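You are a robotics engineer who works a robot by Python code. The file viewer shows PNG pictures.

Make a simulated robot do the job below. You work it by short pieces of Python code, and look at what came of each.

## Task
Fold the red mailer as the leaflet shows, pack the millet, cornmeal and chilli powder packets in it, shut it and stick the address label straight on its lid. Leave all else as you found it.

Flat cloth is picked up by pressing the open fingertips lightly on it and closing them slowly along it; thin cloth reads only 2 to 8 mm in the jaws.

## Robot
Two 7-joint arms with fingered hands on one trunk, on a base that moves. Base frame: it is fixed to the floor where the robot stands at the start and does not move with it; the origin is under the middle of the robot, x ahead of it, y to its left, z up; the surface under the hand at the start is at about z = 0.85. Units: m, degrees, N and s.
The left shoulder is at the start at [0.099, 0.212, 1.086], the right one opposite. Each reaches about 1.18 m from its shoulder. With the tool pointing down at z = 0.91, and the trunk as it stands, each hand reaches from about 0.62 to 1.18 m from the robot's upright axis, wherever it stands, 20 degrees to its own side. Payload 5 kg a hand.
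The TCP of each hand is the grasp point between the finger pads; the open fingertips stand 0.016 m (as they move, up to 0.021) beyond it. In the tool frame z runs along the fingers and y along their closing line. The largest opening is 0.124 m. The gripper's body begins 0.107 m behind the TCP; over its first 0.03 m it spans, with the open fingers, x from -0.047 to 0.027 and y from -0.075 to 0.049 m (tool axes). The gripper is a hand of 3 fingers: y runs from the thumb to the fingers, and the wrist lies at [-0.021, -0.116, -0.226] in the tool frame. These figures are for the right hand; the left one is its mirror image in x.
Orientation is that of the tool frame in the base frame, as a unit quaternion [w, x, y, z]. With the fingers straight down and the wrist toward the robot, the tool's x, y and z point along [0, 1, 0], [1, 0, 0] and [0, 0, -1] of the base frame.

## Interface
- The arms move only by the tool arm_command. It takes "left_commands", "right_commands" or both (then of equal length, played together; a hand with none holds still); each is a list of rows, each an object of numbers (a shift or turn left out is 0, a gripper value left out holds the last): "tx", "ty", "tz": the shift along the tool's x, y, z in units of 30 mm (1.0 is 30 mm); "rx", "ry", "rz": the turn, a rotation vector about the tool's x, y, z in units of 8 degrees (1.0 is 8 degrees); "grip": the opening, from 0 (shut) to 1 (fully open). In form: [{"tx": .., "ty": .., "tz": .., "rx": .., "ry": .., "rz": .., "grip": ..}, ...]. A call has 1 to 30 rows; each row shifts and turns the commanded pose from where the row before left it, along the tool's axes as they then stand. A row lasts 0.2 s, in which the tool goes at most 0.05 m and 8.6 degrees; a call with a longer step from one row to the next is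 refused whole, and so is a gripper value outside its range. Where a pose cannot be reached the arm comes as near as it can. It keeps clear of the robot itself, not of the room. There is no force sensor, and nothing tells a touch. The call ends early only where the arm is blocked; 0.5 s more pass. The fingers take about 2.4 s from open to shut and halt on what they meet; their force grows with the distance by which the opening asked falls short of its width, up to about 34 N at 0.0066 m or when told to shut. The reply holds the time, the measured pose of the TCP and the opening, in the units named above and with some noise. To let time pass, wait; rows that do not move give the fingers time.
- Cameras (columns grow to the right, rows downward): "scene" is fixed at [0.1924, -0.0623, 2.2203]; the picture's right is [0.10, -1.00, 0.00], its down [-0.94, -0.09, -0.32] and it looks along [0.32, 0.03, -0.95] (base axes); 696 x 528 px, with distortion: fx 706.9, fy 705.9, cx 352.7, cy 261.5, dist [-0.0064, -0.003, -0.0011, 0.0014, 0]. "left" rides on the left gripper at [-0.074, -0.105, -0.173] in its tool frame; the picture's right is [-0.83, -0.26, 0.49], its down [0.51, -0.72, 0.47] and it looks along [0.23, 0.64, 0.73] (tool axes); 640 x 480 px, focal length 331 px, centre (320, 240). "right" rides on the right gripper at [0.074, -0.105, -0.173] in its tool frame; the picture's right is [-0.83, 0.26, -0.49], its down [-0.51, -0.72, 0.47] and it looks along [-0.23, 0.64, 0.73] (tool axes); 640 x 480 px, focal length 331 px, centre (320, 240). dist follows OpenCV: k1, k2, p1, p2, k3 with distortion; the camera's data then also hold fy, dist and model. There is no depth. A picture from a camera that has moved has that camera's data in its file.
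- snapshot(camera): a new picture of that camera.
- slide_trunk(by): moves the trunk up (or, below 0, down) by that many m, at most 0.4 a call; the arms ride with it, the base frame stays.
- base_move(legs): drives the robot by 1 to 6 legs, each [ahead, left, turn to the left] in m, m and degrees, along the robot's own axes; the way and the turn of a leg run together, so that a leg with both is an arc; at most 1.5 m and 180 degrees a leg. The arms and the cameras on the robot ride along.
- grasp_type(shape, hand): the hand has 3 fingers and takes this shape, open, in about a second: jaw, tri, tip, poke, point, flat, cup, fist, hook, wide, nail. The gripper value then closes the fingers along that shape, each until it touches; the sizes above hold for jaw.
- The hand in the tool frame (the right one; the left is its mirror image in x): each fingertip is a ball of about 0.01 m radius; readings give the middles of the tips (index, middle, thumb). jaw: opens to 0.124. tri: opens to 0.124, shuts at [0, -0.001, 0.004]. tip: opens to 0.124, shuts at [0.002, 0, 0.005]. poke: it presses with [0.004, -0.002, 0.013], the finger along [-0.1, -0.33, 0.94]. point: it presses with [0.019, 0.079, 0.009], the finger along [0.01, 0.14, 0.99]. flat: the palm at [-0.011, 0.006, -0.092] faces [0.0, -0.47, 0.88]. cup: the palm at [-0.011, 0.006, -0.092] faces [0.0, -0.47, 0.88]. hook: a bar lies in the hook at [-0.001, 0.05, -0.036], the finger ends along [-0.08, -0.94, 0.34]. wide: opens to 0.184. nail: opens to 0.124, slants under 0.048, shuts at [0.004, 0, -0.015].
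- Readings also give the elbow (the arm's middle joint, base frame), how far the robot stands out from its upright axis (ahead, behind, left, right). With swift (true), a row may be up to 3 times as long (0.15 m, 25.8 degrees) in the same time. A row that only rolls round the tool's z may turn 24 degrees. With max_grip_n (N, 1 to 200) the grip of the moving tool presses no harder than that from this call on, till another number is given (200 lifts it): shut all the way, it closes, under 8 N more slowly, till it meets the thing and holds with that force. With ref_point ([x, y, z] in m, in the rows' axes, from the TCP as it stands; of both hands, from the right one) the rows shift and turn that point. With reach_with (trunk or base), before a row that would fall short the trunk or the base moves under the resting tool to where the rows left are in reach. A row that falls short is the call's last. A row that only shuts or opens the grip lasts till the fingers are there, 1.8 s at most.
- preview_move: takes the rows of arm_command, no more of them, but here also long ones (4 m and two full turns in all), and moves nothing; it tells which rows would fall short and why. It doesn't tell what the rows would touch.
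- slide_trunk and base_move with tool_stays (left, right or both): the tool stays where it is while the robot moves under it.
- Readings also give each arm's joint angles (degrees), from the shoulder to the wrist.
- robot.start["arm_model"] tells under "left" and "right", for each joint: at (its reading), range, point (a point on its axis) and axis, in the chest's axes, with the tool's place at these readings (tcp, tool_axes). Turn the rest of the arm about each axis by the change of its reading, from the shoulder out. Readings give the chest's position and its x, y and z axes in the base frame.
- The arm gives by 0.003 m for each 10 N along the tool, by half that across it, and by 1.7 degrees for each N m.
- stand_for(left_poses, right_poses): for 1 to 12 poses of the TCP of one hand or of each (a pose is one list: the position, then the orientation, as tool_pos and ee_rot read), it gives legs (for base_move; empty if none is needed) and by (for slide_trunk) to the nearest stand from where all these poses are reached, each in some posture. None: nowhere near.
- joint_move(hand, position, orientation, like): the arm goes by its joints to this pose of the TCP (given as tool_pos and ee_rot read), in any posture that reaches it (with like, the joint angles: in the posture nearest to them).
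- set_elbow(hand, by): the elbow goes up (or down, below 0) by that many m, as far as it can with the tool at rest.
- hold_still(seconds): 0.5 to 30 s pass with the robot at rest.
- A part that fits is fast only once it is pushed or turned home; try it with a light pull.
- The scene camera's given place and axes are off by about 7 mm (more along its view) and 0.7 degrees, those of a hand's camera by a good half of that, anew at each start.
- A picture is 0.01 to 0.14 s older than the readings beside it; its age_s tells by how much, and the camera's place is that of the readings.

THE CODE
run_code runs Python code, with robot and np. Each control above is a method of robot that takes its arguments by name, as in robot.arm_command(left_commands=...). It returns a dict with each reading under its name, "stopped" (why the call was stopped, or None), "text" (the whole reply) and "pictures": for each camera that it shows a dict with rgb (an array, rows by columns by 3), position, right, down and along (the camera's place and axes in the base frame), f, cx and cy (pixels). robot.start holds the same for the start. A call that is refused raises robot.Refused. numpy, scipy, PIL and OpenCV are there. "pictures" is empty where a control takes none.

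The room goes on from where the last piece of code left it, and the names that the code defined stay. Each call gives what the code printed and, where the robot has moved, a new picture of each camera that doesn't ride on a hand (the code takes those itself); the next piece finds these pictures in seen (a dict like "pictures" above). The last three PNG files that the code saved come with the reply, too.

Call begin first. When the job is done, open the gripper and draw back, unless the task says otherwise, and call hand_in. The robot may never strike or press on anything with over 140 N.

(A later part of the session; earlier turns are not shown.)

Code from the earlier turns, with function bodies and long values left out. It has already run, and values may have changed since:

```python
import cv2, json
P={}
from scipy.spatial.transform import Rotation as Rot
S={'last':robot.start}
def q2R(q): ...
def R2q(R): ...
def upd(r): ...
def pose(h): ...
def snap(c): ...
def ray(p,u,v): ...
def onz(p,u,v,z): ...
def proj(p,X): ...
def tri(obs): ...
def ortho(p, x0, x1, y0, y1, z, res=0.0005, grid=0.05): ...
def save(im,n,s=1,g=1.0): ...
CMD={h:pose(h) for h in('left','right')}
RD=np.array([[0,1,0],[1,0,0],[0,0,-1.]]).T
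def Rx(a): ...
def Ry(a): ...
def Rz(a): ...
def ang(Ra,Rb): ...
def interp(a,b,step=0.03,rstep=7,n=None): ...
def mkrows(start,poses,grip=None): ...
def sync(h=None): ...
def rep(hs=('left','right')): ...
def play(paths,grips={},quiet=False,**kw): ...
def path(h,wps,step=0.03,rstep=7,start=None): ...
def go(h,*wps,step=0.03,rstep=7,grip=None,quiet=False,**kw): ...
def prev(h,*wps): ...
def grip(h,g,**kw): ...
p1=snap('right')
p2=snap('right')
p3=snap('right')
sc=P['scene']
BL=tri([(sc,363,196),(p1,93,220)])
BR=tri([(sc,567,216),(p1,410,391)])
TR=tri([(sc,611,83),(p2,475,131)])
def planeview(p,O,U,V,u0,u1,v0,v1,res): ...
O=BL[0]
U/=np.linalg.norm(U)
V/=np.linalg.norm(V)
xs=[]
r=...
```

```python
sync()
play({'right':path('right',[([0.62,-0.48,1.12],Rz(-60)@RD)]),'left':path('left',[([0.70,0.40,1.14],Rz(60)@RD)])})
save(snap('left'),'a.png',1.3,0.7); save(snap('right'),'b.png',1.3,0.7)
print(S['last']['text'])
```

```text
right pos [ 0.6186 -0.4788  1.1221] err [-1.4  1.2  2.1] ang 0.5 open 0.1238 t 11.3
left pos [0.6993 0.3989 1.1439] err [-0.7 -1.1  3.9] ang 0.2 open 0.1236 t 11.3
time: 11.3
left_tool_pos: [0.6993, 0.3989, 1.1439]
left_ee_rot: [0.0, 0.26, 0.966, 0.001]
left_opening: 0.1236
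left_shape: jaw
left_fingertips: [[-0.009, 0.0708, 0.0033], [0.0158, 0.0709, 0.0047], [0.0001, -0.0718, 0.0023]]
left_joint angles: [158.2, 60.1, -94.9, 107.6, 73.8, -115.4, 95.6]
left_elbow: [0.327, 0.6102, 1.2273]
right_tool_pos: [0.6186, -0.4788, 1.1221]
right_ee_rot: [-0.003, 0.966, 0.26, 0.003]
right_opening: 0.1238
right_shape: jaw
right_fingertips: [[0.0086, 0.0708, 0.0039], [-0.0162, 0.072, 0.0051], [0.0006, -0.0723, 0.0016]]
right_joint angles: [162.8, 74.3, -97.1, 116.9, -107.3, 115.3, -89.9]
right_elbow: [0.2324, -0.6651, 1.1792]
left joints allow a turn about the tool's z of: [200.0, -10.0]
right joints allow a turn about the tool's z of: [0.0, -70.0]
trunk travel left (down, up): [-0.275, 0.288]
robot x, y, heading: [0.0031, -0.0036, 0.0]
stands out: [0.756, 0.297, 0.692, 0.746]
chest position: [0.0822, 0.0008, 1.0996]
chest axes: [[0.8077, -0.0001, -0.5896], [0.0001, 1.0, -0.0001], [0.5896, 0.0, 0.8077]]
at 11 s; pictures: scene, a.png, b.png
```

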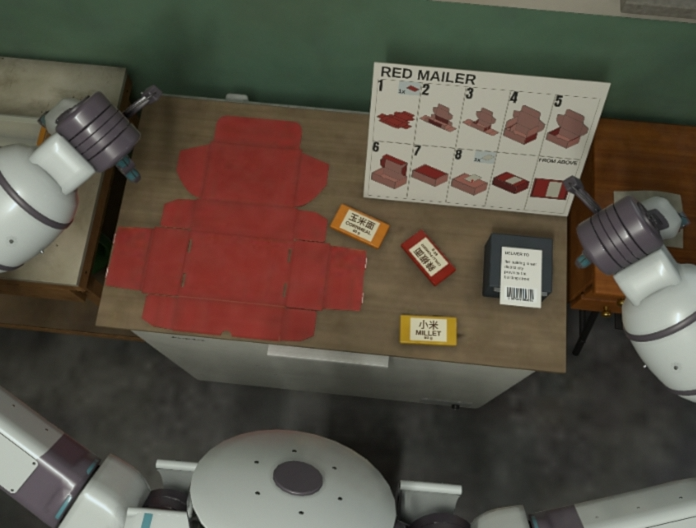

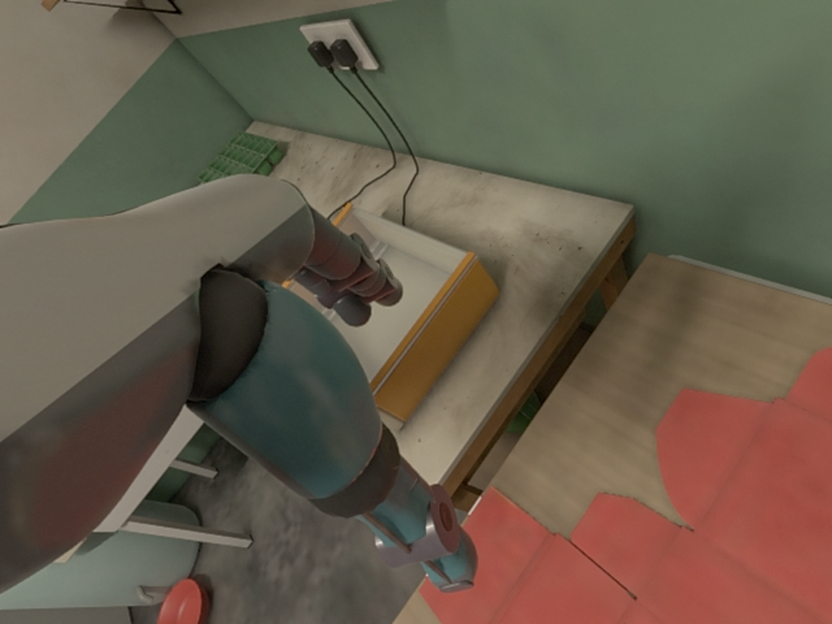

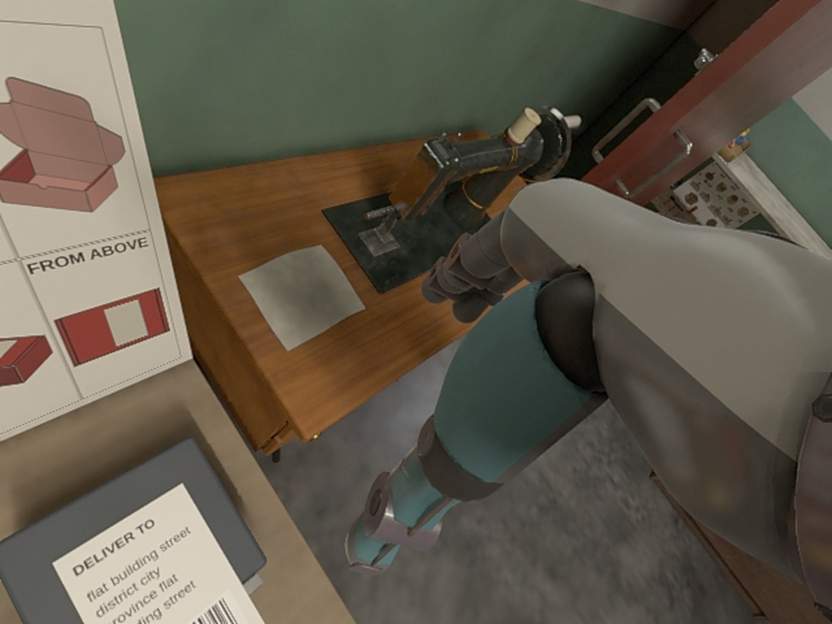

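```python
play({'right':path('right',[([0.75,-0.25,1.22],RD)]),'left':path('left',[([0.78,0.25,1.18],RD)])}) if False else None
play({'right':path('right',[([0.68,-0.35,1.12],RD)]),'left':path('left',[([0.76,0.25,1.12],RD)])})
r=upd(robot.base_move(legs=[[-0.25,0.0,0],[0,0.21,0]])); sync(); print(r['text'])
AM=robot.start['arm_model']
def chest():
    r=S['last']; return np.array(r['chest position']),np.array(r['chest axes']).T
def fk(h,q,ch=None,allp=False):
    m=AM[h]; R=np.eye(3); t=np.zeros(3); pts=[];axs=[]
    for i in range(7):
        a=np.array(m['axis'][i]); a/=np.linalg.norm(a); pt=np.array(m['point'][i])
        pts.append(R@pt+t); axs.append(R@a)
        Ri=Rot.from_rotvec(a*np.radians(q[i]-m['at'][i])).as_matrix()
        t=t+R@(pt-Ri@pt); R=R@Ri
    cp,cR=ch or chest()
    p=cp+cR@(R@np.array(m['tcp'])+t); Rt=cR@R@np.array(m['tool_axes']).T
    if allp: return p,Rt,np.array([cp+cR@x for x in pts]),np.array([cR@x for x in axs])
    return p,Rt
for h in('left','right'):
    print(fk(h,S['last'][h+'_joint angles'],allp=True)[:3],pose(h))
```

```text
right pos [ 0.6803 -0.3514  1.1233] err [ 0.3 -1.4  3.3] ang 0.2 open 0.1238 t 13.7
left pos [0.7609 0.2495 1.1223] err [ 0.9 -0.5  2.3] ang 0.2 open 0.1236 t 13.7
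time: 17.8
left_tool_pos: [0.5216, 0.4563, 1.1217]
left_ee_rot: [0.0, 0.71, 0.704, 0.0]
left_opening: 0.1236
left_shape: jaw
left_fingertips: [[-0.009, 0.0708, 0.0033], [0.0158, 0.0709, 0.0047], [0.0001, -0.0718, 0.0023]]
left_joint angles: [147.3, 56.1, -85.1, 106.8, 79.3, -84.8, 51.0]
left_elbow: [0.1396, 0.801, 1.2034]
right_tool_pos: [0.4338, -0.1428, 1.1216]
right_ee_rot: [0.001, 0.711, 0.703, 0.004]
right_opening: 0.1238
right_shape: jaw
right_fingertips: [[0.0086, 0.0708, 0.0039], [-0.0162, 0.072, 0.0051], [0.0006, -0.0723, 0.0016]]
right_joint angles: [147.9, 71.1, -81.7, 115.2, -97.1, 86.3, -135.9]
right_elbow: [0.0218, -0.4382, 1.1648]
trunk travel left (down, up): [-0.279, 0.285]
robot x, y, heading: [-0.2415, 0.2163, -0.5]
stands out: [0.856, 0.297, 0.671, 0.737]
chest position: [-0.1592, 0.215, 1.1011]
chest axes: [[0.8092, -0.0088, -0.5874], [0.0114, 0.9999, 0.0007], [0.5874, -0.0072, 0.8093]]
(array([0.5223, 0.4567, 1.1205]), array([[ 0.0084,  0.9999, -0.0008],
       [ 0.9999, -0.0084, -0.0008],
       [-0.0008, -0.0007, -1.    ]]), array([[-0.1416,  0.3427,  1.0894],
       [-0.1406,  0.4265,  1.0895],
       [-0.0647,  0.5448,  1.1187],
       [ 0.1388,  0.8004,  1.2005],
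       [ 0.2421,  0.7129,  1.2545],
       [ 0.4069,  0.4792,  1.3461],
       [ 0.4399,  0.4788,  1.3021]])) (array([0.5216, 0.4563, 1.1217]), array([[ 0.0085,  1.    ,  0.    ],
       [ 1.    , -0.0085,  0.    ],
       [ 0.    ,  0.    , -1.    ]]))
(array([ 0.4344, -0.1424,  1.1215]), array([[ 0.0118,  0.9999,  0.0066],
       [ 0.9999, -0.0118,  0.0038],
       [ 0.0039,  0.0066, -1.    ]]), array([[-0.1445,  0.0868,  1.0893],
       [-0.1454,  0.0031,  1.0892],
       [-0.1038, -0.1332,  1.1065],
       [ 0.0225, -0.44  ,  1.1642],
       [ 0.1316, -0.3692,  1.2301],
       [ 0.3168, -0.1633,  1.3462],
       [ 0.3503, -0.1635,  1.3025]])) (array([ 0.4338, -0.1428,  1.1216]), array([[ 0.0113,  0.9999,  0.0071],
       [ 0.9999, -0.0113,  0.0042],
       [ 0.0043,  0.007 , -1.    ]]))
at 18 s; pictures: scene
```

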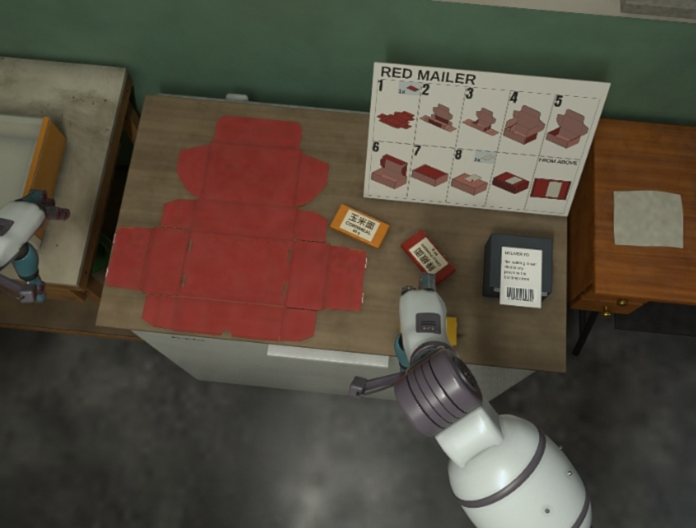

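```python
def still(t=0.5): return upd(robot.hold_still(seconds=t))
VIEWS=[]
def view(h):
    p=snap(h); p['hand']=h; p['pose']=pose(h); VIEWS.append(p); return p
still(); SC0=snap('scene')
play({'right':path('right',[([0.46,0.02,1.0],Rz(35)@RD)]),'left':path('left',[([0.46,0.42,1.0],Rz(-35)@RD)])})
still(1.0)
save(view('left'),'a.png',2,0.8); save(view('right'),'b.png',2,0.8); rep()
```

```text
right pos [0.4584 0.0209 1.0014] err [-1.6  0.9  1.4] ang 0.2 open 0.1238 t 20.7
left pos [0.4613 0.4218 1.0006] err [1.3 1.8 0.6] ang 0.3 open 0.1236 t 20.7
left pos [0.4616 0.4219 1.0003] err [1.6 1.9 0.3] ang 0.3 open 0.1236 t 21.7
right pos [0.4585 0.0208 1.0014] err [-1.5  0.8  1.4] ang 0.2 open 0.1238 t 21.7
at 22 s; pictures: scene, a.png, b.png
```

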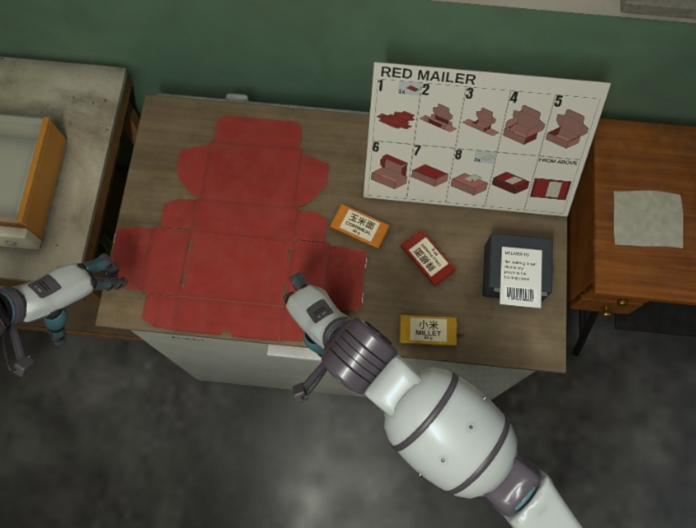

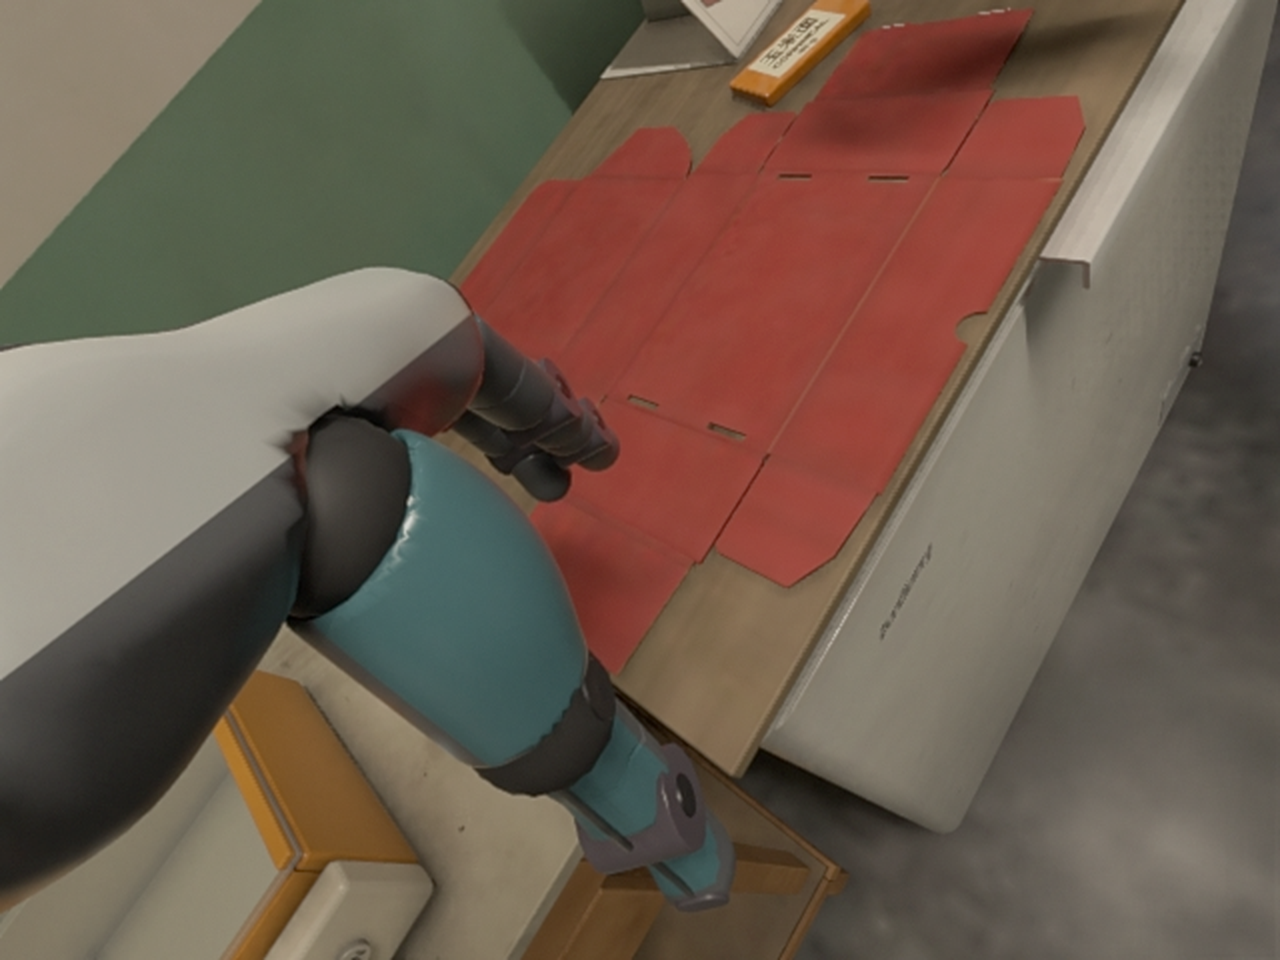

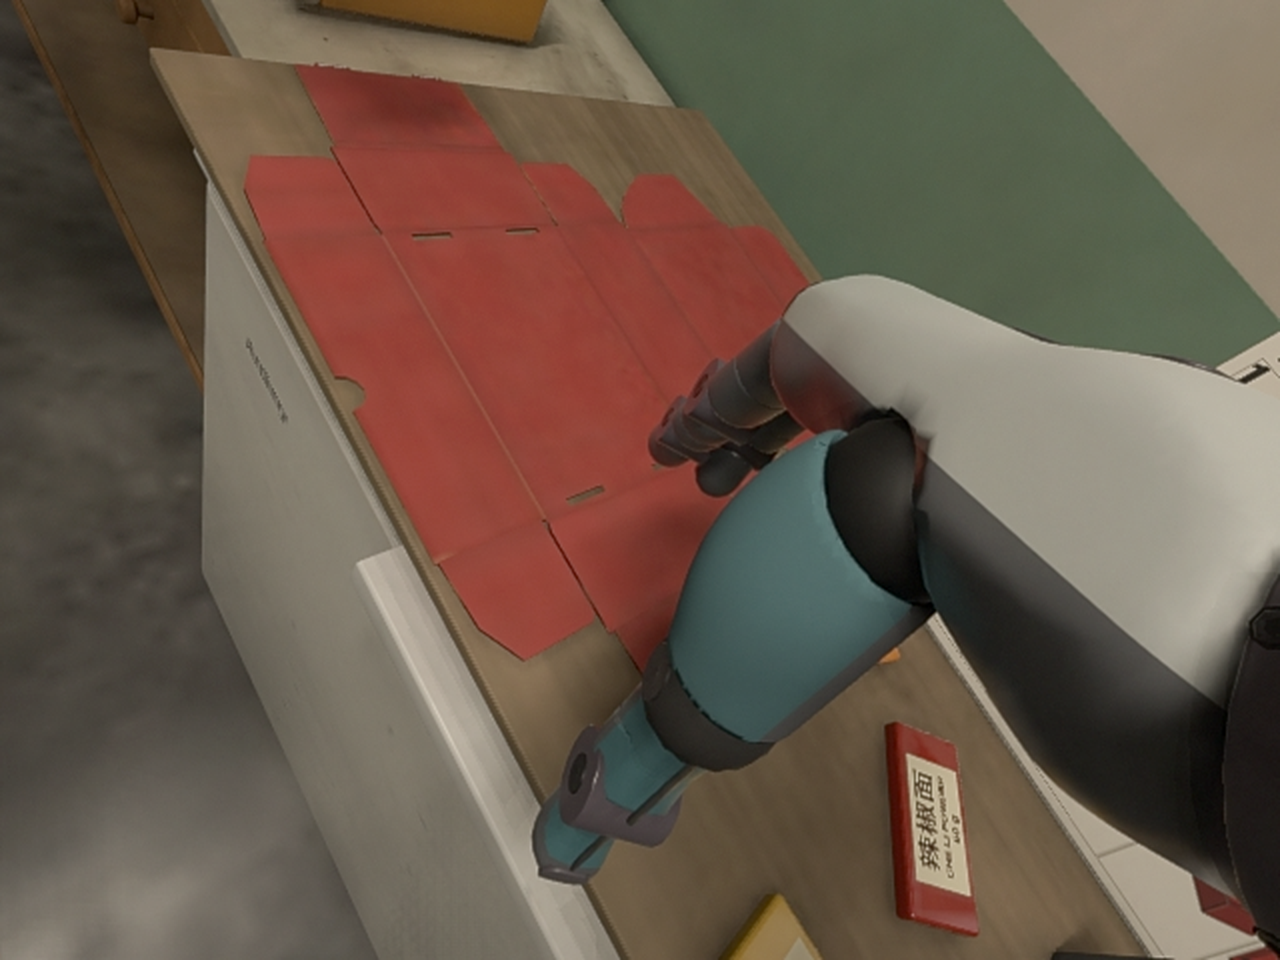

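```python
def mir(p,R,yc=0.217):
    M=np.diag([1,-1,1.]); return (np.array([p[0],2*yc-p[1],p[2]]), M@R@np.diag([-1,1,1.]))
tg=[([0.60,0.04,1.02],Rz(10)@Ry(15)@RD),([0.66,0.05,0.97],Rz(60)@RD),([0.52,0.06,0.95],Rz(0)@RD),([0.60,0.05,1.08],Rz(30)@Ry(25)@RD)]
for p,R in tg:
    ok=play({'right':path('right',[(p,R)]),'left':path('left',[mir(p,R)])})
    still(1.0); view('left'); view('right')
ims=[cv2.resize(ortho(v,0.42,1.0,-0.1,0.52,0.85,res=0.001),None,fx=0.6,fy=0.6,interpolation=cv2.INTER_AREA) for v in VIEWS]
ims+= [np.zeros_like(ims[0])]*(12-len(ims))
save(np.vstack([np.hstack(ims[i:i+4]) for i in (0,4,8)]),'a.png',g=0.8)
```

```text
right pos [0.599  0.0392 1.0232] err [-1.  -0.8  3.2] ang 0.3 open 0.1238 t 23.4
left pos [0.6005 0.3928 1.0191] err [ 0.5 -1.2 -0.9] ang 0.2 open 0.1236 t 23.4
right pos [0.6311 0.0463 0.9964] err [-28.9  -3.7  26.4] ang 26.4 open 0.1238 t 26.1
left pos [0.6389 0.388  0.9874] err [-21.1   4.   17.4] ang 19.7 open 0.1236 t 26.1
right pos [0.5067 0.1145 0.9872] err [-13.3  54.5  37.2] ang 26.2 open 0.1238 t 30.2
left pos [0.5062 0.3338 0.9774] err [-13.8 -40.2  27.4] ang 19.4 open 0.1236 t 30.2
right pos [0.5871 0.0747 1.1139] err [-12.9  24.7  33.9] ang 26.1 open 0.1238 t 33.5
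left pos [0.5921 0.3616 1.1008] err [ -7.9 -22.4  20.8] ang 19.4 open 0.1237 t 33.5
at 34 s; pictures: scene, a.png
```

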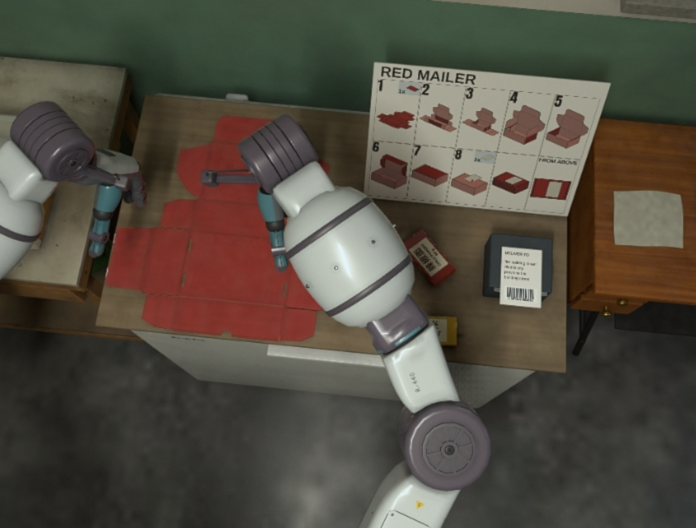

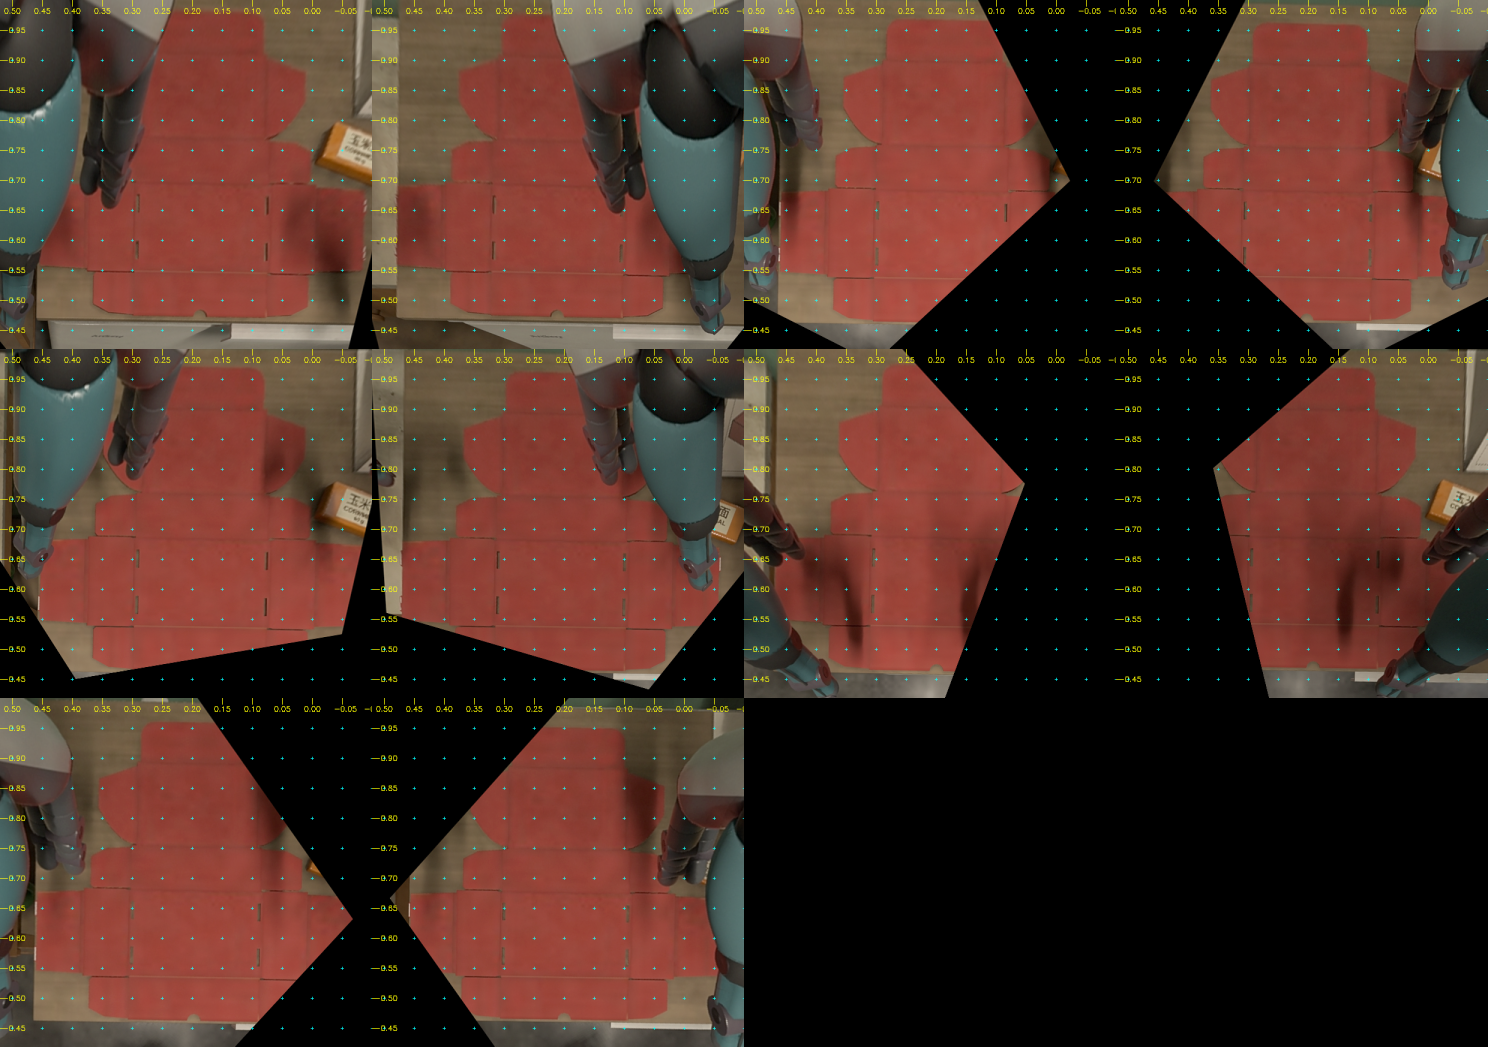

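```python
class Halt(Exception): pass
def play(paths,grips={},quiet=False,check=True,tolp=0.008,tola=3.0,**kw):
    n=max(len(v) for v in paths.values())
    paths={h:list(v)+[v[-1]]*(n-len(v)) for h,v in paths.items()}
    for i in range(0,n,30):
        args={}
        for h,v in paths.items():
            g=grips.get(h)
            if g is not None and hasattr(g,'__len__'): g=(list(g)+[g[-1]]*n)[i:i+30]
            args[h+'_commands']=mkrows(CMD[h],v[i:i+30],g)
        if check:
            t=robot.preview_move(**args)['text']
            if 'fall short' in t: print(t); raise Halt('preview')
        r=upd(robot.arm_command(**args,**kw))
        for h,v in paths.items(): CMD[h]=(np.array(v[i:i+30][-1][0]),v[i:i+30][-1][1])
        head=r['text'].split('time:')[0].strip()
        if head: print('HEAD:',head)
        bad=any(np.linalg.norm(pose(h)[0]-CMD[h][0])>tolp or ang(pose(h)[1],CMD[h][1])>tola for h in paths)
        if r.get('stopped') or bad:
            print(r['text']); rep(paths.keys())
            for h in paths: sync(h)
            raise Halt('off')
    if not quiet: rep(paths.keys())
    return True
def both(l,r,step=0.03,rstep=7,grips={},**kw):
    return play({'left':path('left',l,step,rstep),'right':path('right',r,step,rstep)},grips,**kw)
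sync(); print(S['last']['text'])
# correspondences by template matching in top-down views
ref=ortho(SC0,0.42,1.0,-0.1,0.52,0.85,res=0.0005,grid=0)
save(ortho(SC0,0.42,1.0,-0.1,0.52,0.85,res=0.0005),'a.png',g=0.8)
save(ortho(VIEWS[5],0.42,1.0,-0.1,0.52,0.85,res=0.0005),'b.png',g=0.8)
```

```text
time: 34.5
left_tool_pos: [0.592, 0.3616, 1.1007]
left_ee_rot: [-0.21, 0.745, 0.613, -0.159]
left_opening: 0.1237
left_shape: jaw
left_fingertips: [[-0.009, 0.0708, 0.0033], [0.0164, 0.0702, 0.0049], [0.0001, -0.0718, 0.0023]]
left_joint angles: [139.8, 29.6, -80.7, 69.6, 91.6, -104.5, 29.7]
left_elbow: [0.2798, 0.6294, 1.2051]
right_tool_pos: [0.587, 0.0748, 1.1136]
right_ee_rot: [-0.172, 0.652, 0.705, -0.219]
right_opening: 0.1238
right_shape: jaw
right_fingertips: [[0.0086, 0.0708, 0.0039], [-0.0162, 0.072, 0.0051], [0.0006, -0.0723, 0.0016]]
right_joint angles: [143.4, 26.9, -85.9, 66.8, -84.8, 104.8, -145.2]
right_elbow: [0.2712, -0.1876, 1.2286]
trunk travel left (down, up): [-0.283, 0.28]
robot x, y, heading: [-0.2415, 0.2167, -0.4]
stands out: [0.942, 0.296, 0.505, 0.481]
chest position: [-0.1601, 0.2163, 1.1056]
chest axes: [[0.8113, -0.0091, -0.5845], [0.0112, 0.9999, 0.0], [0.5845, -0.0065, 0.8114]]
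at 34 s; pictures: a.png, b.png
```

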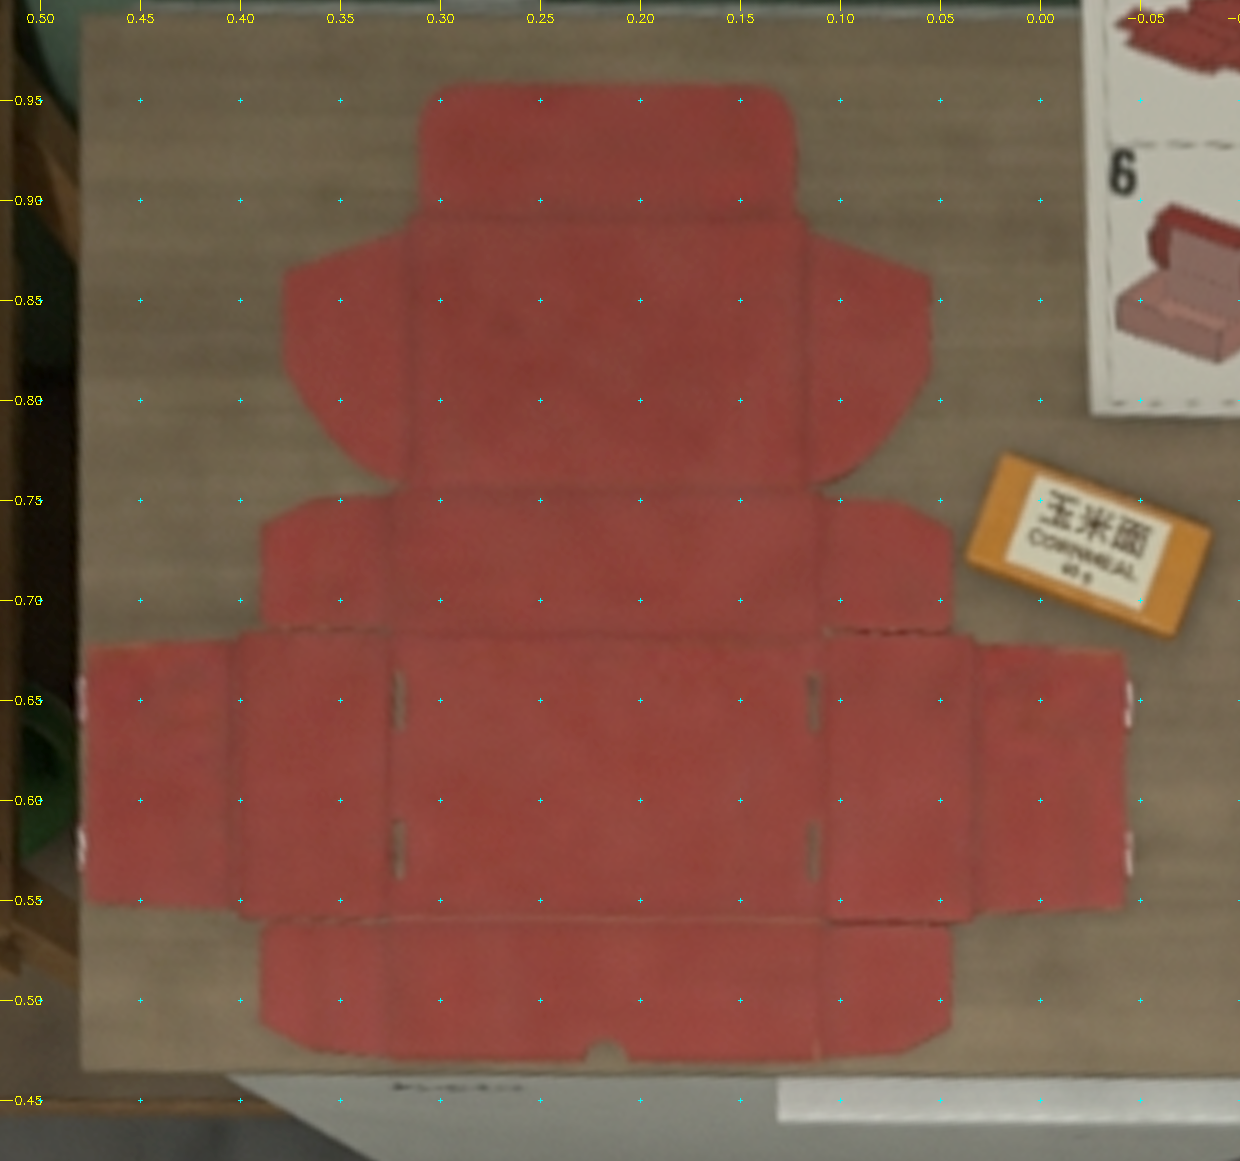

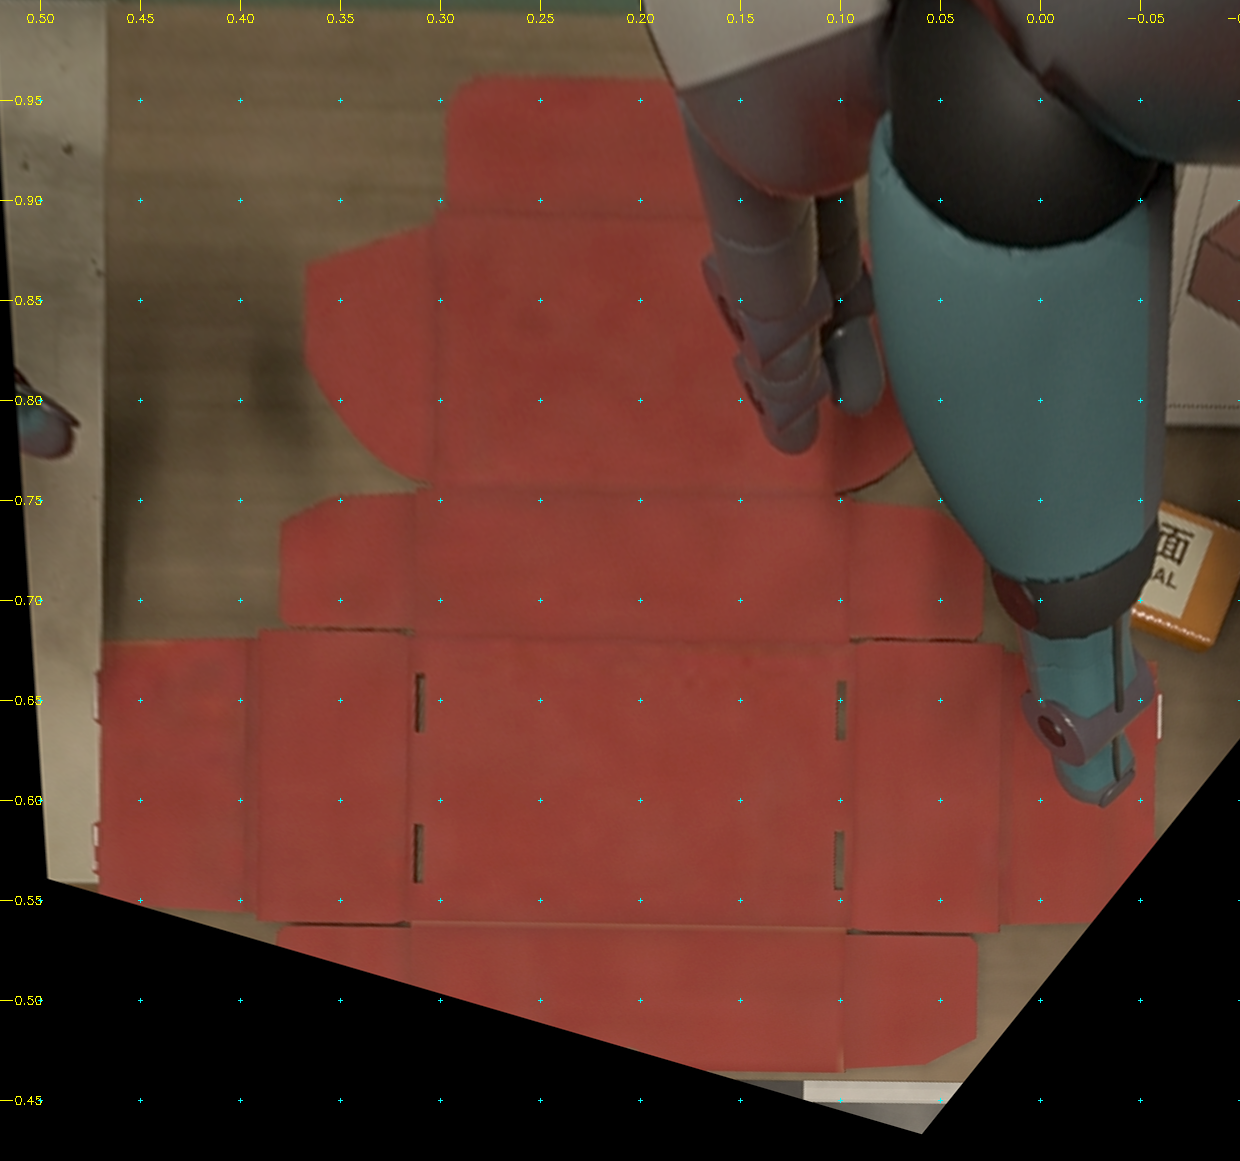

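```python
from scipy.optimize import least_squares
feats=[(0.649,0.320),(0.575,0.320),(0.649,0.114),(0.575,0.114),(0.475,0.217),(0.485,0.385),(0.485,0.05),(0.74,0.385),(0.74,0.05),(0.864,0.378),(0.862,0.055),(0.955,0.303),(0.953,0.128),(0.757,0.33),(0.756,0.105),(0.543,0.395),(0.54,0.04),(0.683,0.395),(0.68,0.04),(0.547,-0.043),(0.674,-0.043),(0.888,0.313),(0.887,0.118)]
def red(im):
    f=im.astype(np.float32)+4; return (f[...,0]-f[...,1])/(f[...,0]+f[...,1])
def patch(p,x,y,z,r,res=0.0005):
    n=int(round(r/res)); a=np.arange(n,-n-1,-1)*res
    Y,X=np.meshgrid(y+a,x+a)
    uv=proj(p,np.stack([X.ravel(),Y.ravel(),np.full(X.size,z)],1)).astype(np.float32)
    return cv2.remap(p['rgb'],uv[:,0].reshape(X.shape),uv[:,1].reshape(X.shape),cv2.INTER_CUBIC),uv
def match(pa,pb,x,y,z,r=0.02,sr=0.035,res=0.0005,xb=None,yb=None):
    xb=x if xb is None else xb; yb=y if yb is None else yb
    A,_=patch(pa,x,y,z,r); B,uv=patch(pb,xb,yb,z,r+sr)
    m=cv2.matchTemplate(cv2.GaussianBlur(red(B),(0,0),2.5),cv2.GaussianBlur(red(A),(0,0),1.0),cv2.TM_CCOEFF_NORMED)
    m=np.nan_to_num(m); _,mx,_,(c,rr)=cv2.minMaxLoc(m); n=(m.shape[0]-1)/2
    return xb-(rr-n)*res,yb-(c-n)*res,mx
OBS=[]
for i,v in enumerate(VIEWS):
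    L=[]
    for j,(x,y) in enumerate(feats):
        xx,yy,s=match(SC0,v,x,y,0.85,sr=0.025,yb=y-0.018)
        u=proj(v,[xx,yy,0.85])[0]
        if s>0.85 and 15<u[0]<625 and 15<u[1]<465: OBS.append((i,j,u)); L.append(j)
    print(i,L)
def corr(p,d):
    q=dict(p); Rm=np.stack([p['right'],p['down'],p['along']],1)
    q['position']=np.array(p['position'])+Rm@d[:3]; Rn=Rm@Rot.from_rotvec(d[3:6]).as_matrix()
    q['right'],q['down'],q['along']=Rn.T; return q
def unpack(w):
    return {'left':w[0:6],'right':w[6:12],'scene':w[12:18]},w[18],w[19:19+2*len(feats)].reshape(-1,2),w[19+2*len(feats):].reshape(-1,6)
sobs=[proj(SC0,[x,y,0.85])[0] for x,y in feats]
def resid(w):
    D,z,F,E=unpack(w); out=[]
    cams=[corr(corr(v,D[v['hand']]),E[i]) for i,v in enumerate(VIEWS)]
    for i,j,u in OBS: out+=list((proj(cams[i],[*F[j],z])[0]-u)/0.7)
    c=corr(SC0,D['scene'])
    out+=list(((proj(c,np.c_[F,np.full(len(F),z)])-np.array(sobs))/0.3).ravel())
    for h in('left','right'): out+=list(D[h][:3]/0.003)+list(D[h][3:]/0.006)
    out+=list(D['scene'][:3]/0.006)+list(D['scene'][3:]/0.012)
    out+=list((E[:,:3]/0.0008).ravel())+list((E[:,3:]/0.003).ravel())
    return np.array(out)
w0=np.r_[np.zeros(18),0.85,np.array(feats).ravel(),np.zeros(6*len(VIEWS))]
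sol=least_squares(resid,w0,loss='soft_l1',x_scale=0.001)
D,z,F,E=unpack(sol.x); print(D,z); print(F); print(E); rr=resid(sol.x)[:2*len(OBS)]*0.7; print(np.median(abs(rr)),np.sort(abs(rr))[-10:])
```

```text
0 [0, 1, 2, 3, 4, 5, 6, 8, 10, 11, 12, 14, 15, 16, 18, 20, 22]
1 [0, 1, 3, 4, 5, 6, 7, 9, 11, 12, 13, 15, 16, 17, 21]
2 [0, 1, 2, 5, 7, 9, 11, 13, 14, 15, 17, 21]
3 [0, 2, 3, 4, 6, 7, 8, 10, 11, 12, 13, 14, 16, 17, 18, 21, 22]
4 [0, 1, 2, 3, 5, 7, 8, 9, 10, 12, 13, 14, 15, 16, 17, 18, 22]
5 [0, 1, 2, 3, 6, 7, 8, 9, 11, 12, 13, 14, 15, 16, 17, 18, 21]
6 [0, 1, 4, 7, 9, 11, 13, 14, 15, 17, 21]
7 [0, 2, 3, 4, 6, 8, 10, 12, 13, 14, 18, 22]
8 [0, 1, 2, 3, 4, 5, 7, 9, 11, 13, 14, 15, 17, 18, 21]
9 [0, 1, 2, 3, 4, 6, 7, 10, 12, 13, 14, 15, 16, 17, 18, 19, 22]
{'left': array([ 0.0023,  0.    , -0.0004, -0.0022,  0.0072,  0.0017]), 'right': array([ 0.0017,  0.0012, -0.0084, -0.0111, -0.0012, -0.0005]), 'scene': array([ 0.0034,  0.    ,  0.0045, -0.0076,  0.0097,  0.0135])} 0.864748964645006
[[ 0.6389  0.2951]
 [ 0.5666  0.2964]
 [ 0.6361  0.0933]
 [ 0.5634  0.0944]
 [ 0.4668  0.1971]
 [ 0.4788  0.3618]
 [ 0.4744  0.0324]
 [ 0.729   0.3574]
 [ 0.7247  0.0285]
 [ 0.8501  0.3482]
 [ 0.844   0.032 ]
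 [ 0.938   0.2734]
 [ 0.934   0.1017]
 [ 0.7451  0.3034]
 [ 0.7409  0.0823]
 [ 0.5365  0.3708]
 [ 0.5282  0.0224]
 [ 0.6735  0.3679]
 [ 0.6653  0.0201]
 [ 0.5338 -0.0603]
 [ 0.6585 -0.0616]
 [ 0.8729  0.2841]
 [ 0.8691  0.0931]]
[[-0.0001 -0.0003 -0.      0.0011 -0.0013  0.0011]
 [ 0.0002  0.0004 -0.0003 -0.002   0.0011 -0.0021]
 [ 0.0007  0.      0.0005 -0.001   0.0008  0.0005]
 [ 0.     -0.0002  0.0001 -0.0019  0.0006 -0.    ]
 [-0.0001  0.0002 -0.0005 -0.0002  0.001  -0.0008]
 [-0.     -0.0001  0.0002  0.0002 -0.0012  0.0003]
 [-0.0005 -0.     -0.0001 -0.0003  0.0012 -0.0012]
 [-0.0005  0.0001 -0.0001 -0.     -0.002   0.0006]
 [ 0.0002  0.0001  0.0001 -0.0002 -0.0005  0.0009]
 [ 0.0004 -0.0001 -0.0002  0.0022  0.001   0.0008]]
0.18633175129731683 [ 2.425   2.8226  3.1336  6.9179  7.2729  7.5055  7.5536 11.7455 12.2575 15.9711]
at 34 s; pictures: none, as the robot has not moved
```

```python
DCAL={k:v.copy() for k,v in D.items()}; ZT=0.8647
def snap(c):
    r=robot.snapshot(camera=c); p=corr(r['pictures'][c],DCAL[c]); return p
def ik(h,p,R,q0,ch=None,it=60):
    q=np.array(q0,float); lo,hi=np.array(AM[h]['range']).T
    for k in range(it):
        pp,RR,pts,axs=fk(h,q,ch,True)
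        e=np.r_[p-pp,0.25*Rot.from_matrix(R@RR.T).as_rotvec()]
        if np.linalg.norm(e)<2e-4 and k>8: break
        J=np.r_[np.cross(axs,pp-pts).T,0.25*axs.T]
        Jp=J.T@np.linalg.inv(J@J.T+1e-4*np.eye(6))
        u=(q-(lo+hi)/2)/((hi-lo)/2)
        dq=Jp@e+(np.eye(7)-Jp@J)@(-0.3*u**5)
        dq*=min(1,0.4/np.abs(dq).max())
        q=np.clip(q+np.degrees(dq),lo,hi)
    return q,np.linalg.norm(e),np.min(np.minimum(q-lo,hi-q))
def reach(h,p,R,ch=None):
    q,e,m=ik(h,np.array(p,float),R,S['last'][h+'_joint angles'],ch); return (q.round(0),round(e,4),round(m,1))
both([([0.55,0.36,1.05],RD)],[([0.55,0.06,1.05],RD)])
r=upd(robot.grasp_type(shape='nail',hand='right')); print(r['right_fingertips'],r['right_opening'])
grip('right',0.3)
go('right',([0.60,0.17,1.06],RD))
still(); save(snap('left'),'a.png',2,0.7); save(snap('right'),'b.png',2,0.7)
```

```text
left pos [0.5493 0.3618 1.0522] err [-0.7  1.8  2.2] ang 0.3 open 0.1237 t 36.7
right pos [0.5519 0.0604 1.0474] err [ 1.9  0.4 -2.6] ang 0.3 open 0.1238 t 36.7
[[0.0004, 0.0712, 0.0029], [-0.0131, -0.0042, -0.055], [0.0006, -0.0723, 0.0016]] 0.116
right opening 0.0364 [[0.0045, 0.0272, -0.0143], [-0.0137, -0.0034, -0.0571], [0.0024, -0.0291, -0.0167]]
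right pos [0.6051 0.1711 1.056 ] err [ 5.1  1.1 -4. ] ang 0.3 open 0.0368 t 42.3
at 43 s; pictures: scene, a.png, b.png
```

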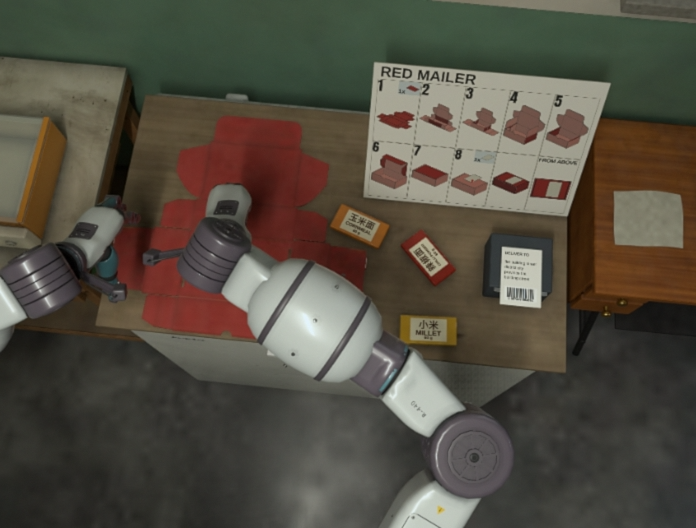

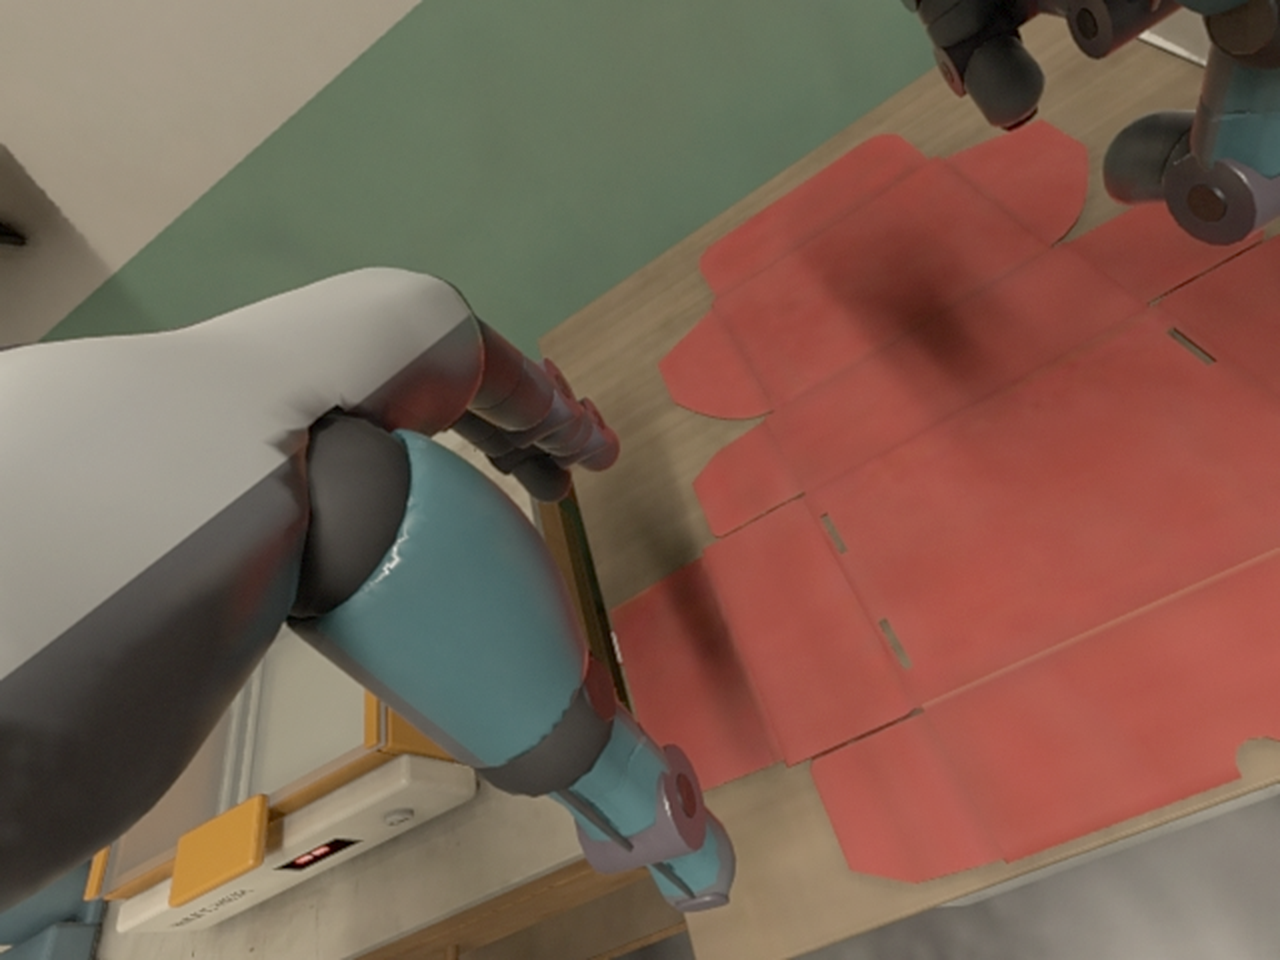

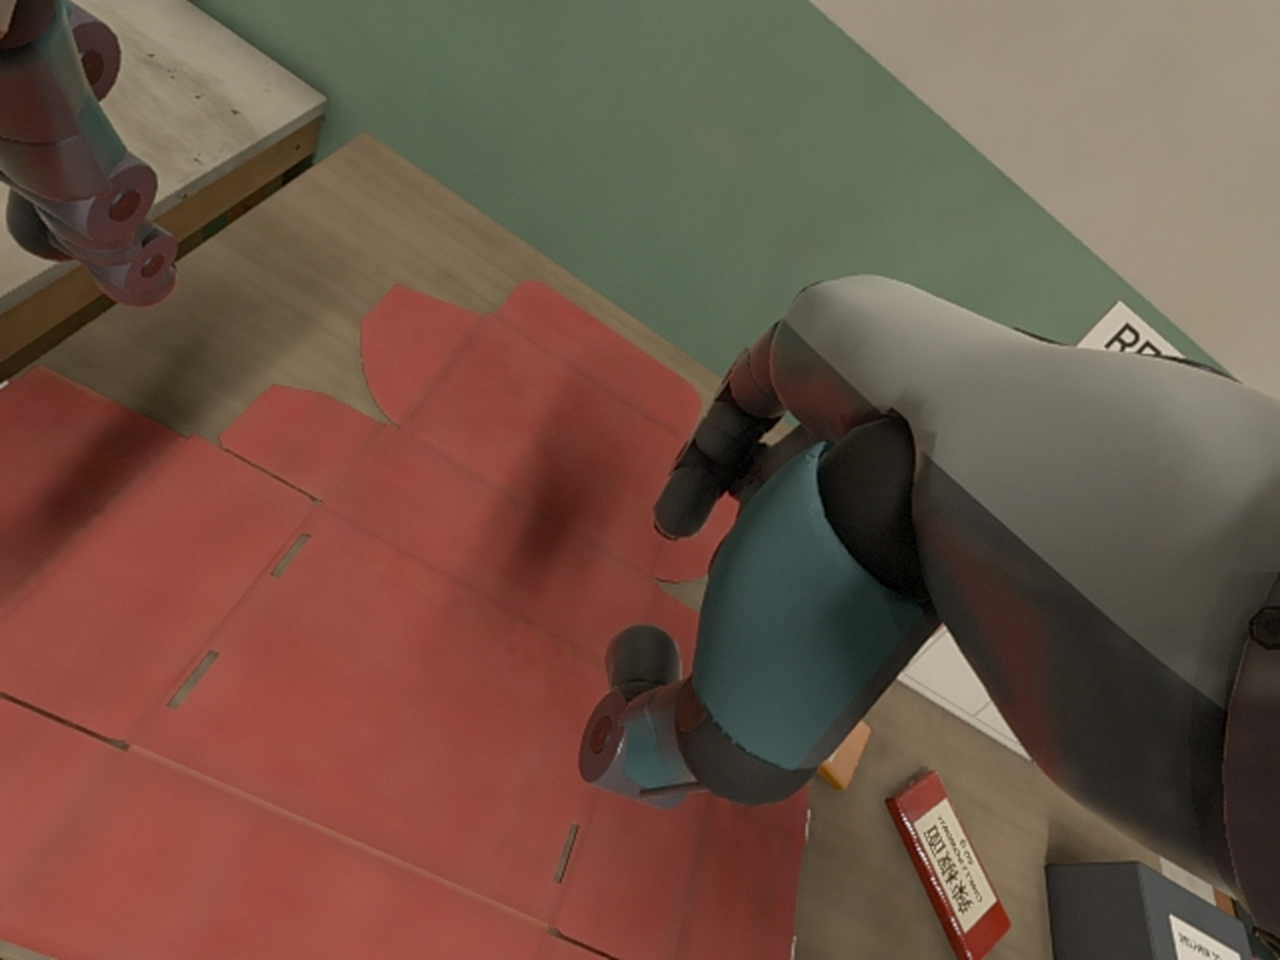

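```python
rep()
both([([0.60,0.33,1.02],Rz(-35)@RD)],[([0.60,0.17,0.96],RD)])
still(1); rep()
def sideview(p,C,U,V,r=0.12,res=0.0003):
    return np.ascontiguousarray(planeview(p,np.array(C,float),np.array(U,float),np.array(V,float),-r,r,-r,r,res))
def look(p,C,r=0.1,n=700,g=0.7):
    # upright virtual view from the camera's own place toward C
    C=np.array(C,float); d=C-p['position']; d/=np.linalg.norm(d)
    U=np.cross(d,[0,0,1.]); U/=np.linalg.norm(U); V=np.cross(U,d)
    im=planeview(p,C,U,V,-r,r-1e-9,-r+1e-9,r,2*r/n)[:n,:n]
    return (255*(im/255.)**g).astype(np.uint8)
a=snap('left'); i1=look(a,[0.6,0.17,0.99],0.09,g=0.5)
grip('right',0.0); b=snap('left'); i2=look(b,[0.6,0.17,0.99],0.09,g=0.5)
save(np.hstack([i1,i2]),'a.png')
```

```text
left pos [0.5496 0.3608 1.0522] err [-0.4  0.8  2.2] ang 0.3 open 0.1237 t 42.9
right pos [0.6052 0.171  1.0558] err [ 5.2  1.  -4.2] ang 0.3 open 0.0368 t 42.9
left pos [0.5991 0.3326 1.0214] err [-0.9  2.6  1.4] ang 0.4 open 0.1237 t 44.9
right pos [0.6067 0.172  0.9586] err [ 6.7  2.  -1.4] ang 0.3 open 0.0368 t 44.9
left pos [0.5992 0.3324 1.0213] err [-0.8  2.4  1.3] ang 0.4 open 0.1237 t 45.9
right pos [0.6068 0.172  0.9584] err [ 6.8  2.  -1.6] ang 0.3 open 0.0368 t 45.9
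right opening 0.0 [[0.0064, 0.0067, -0.0136], [-0.0137, -0.0034, -0.0571], [0.0028, -0.0106, -0.0163]]
at 48 s; pictures: scene, a.png
```

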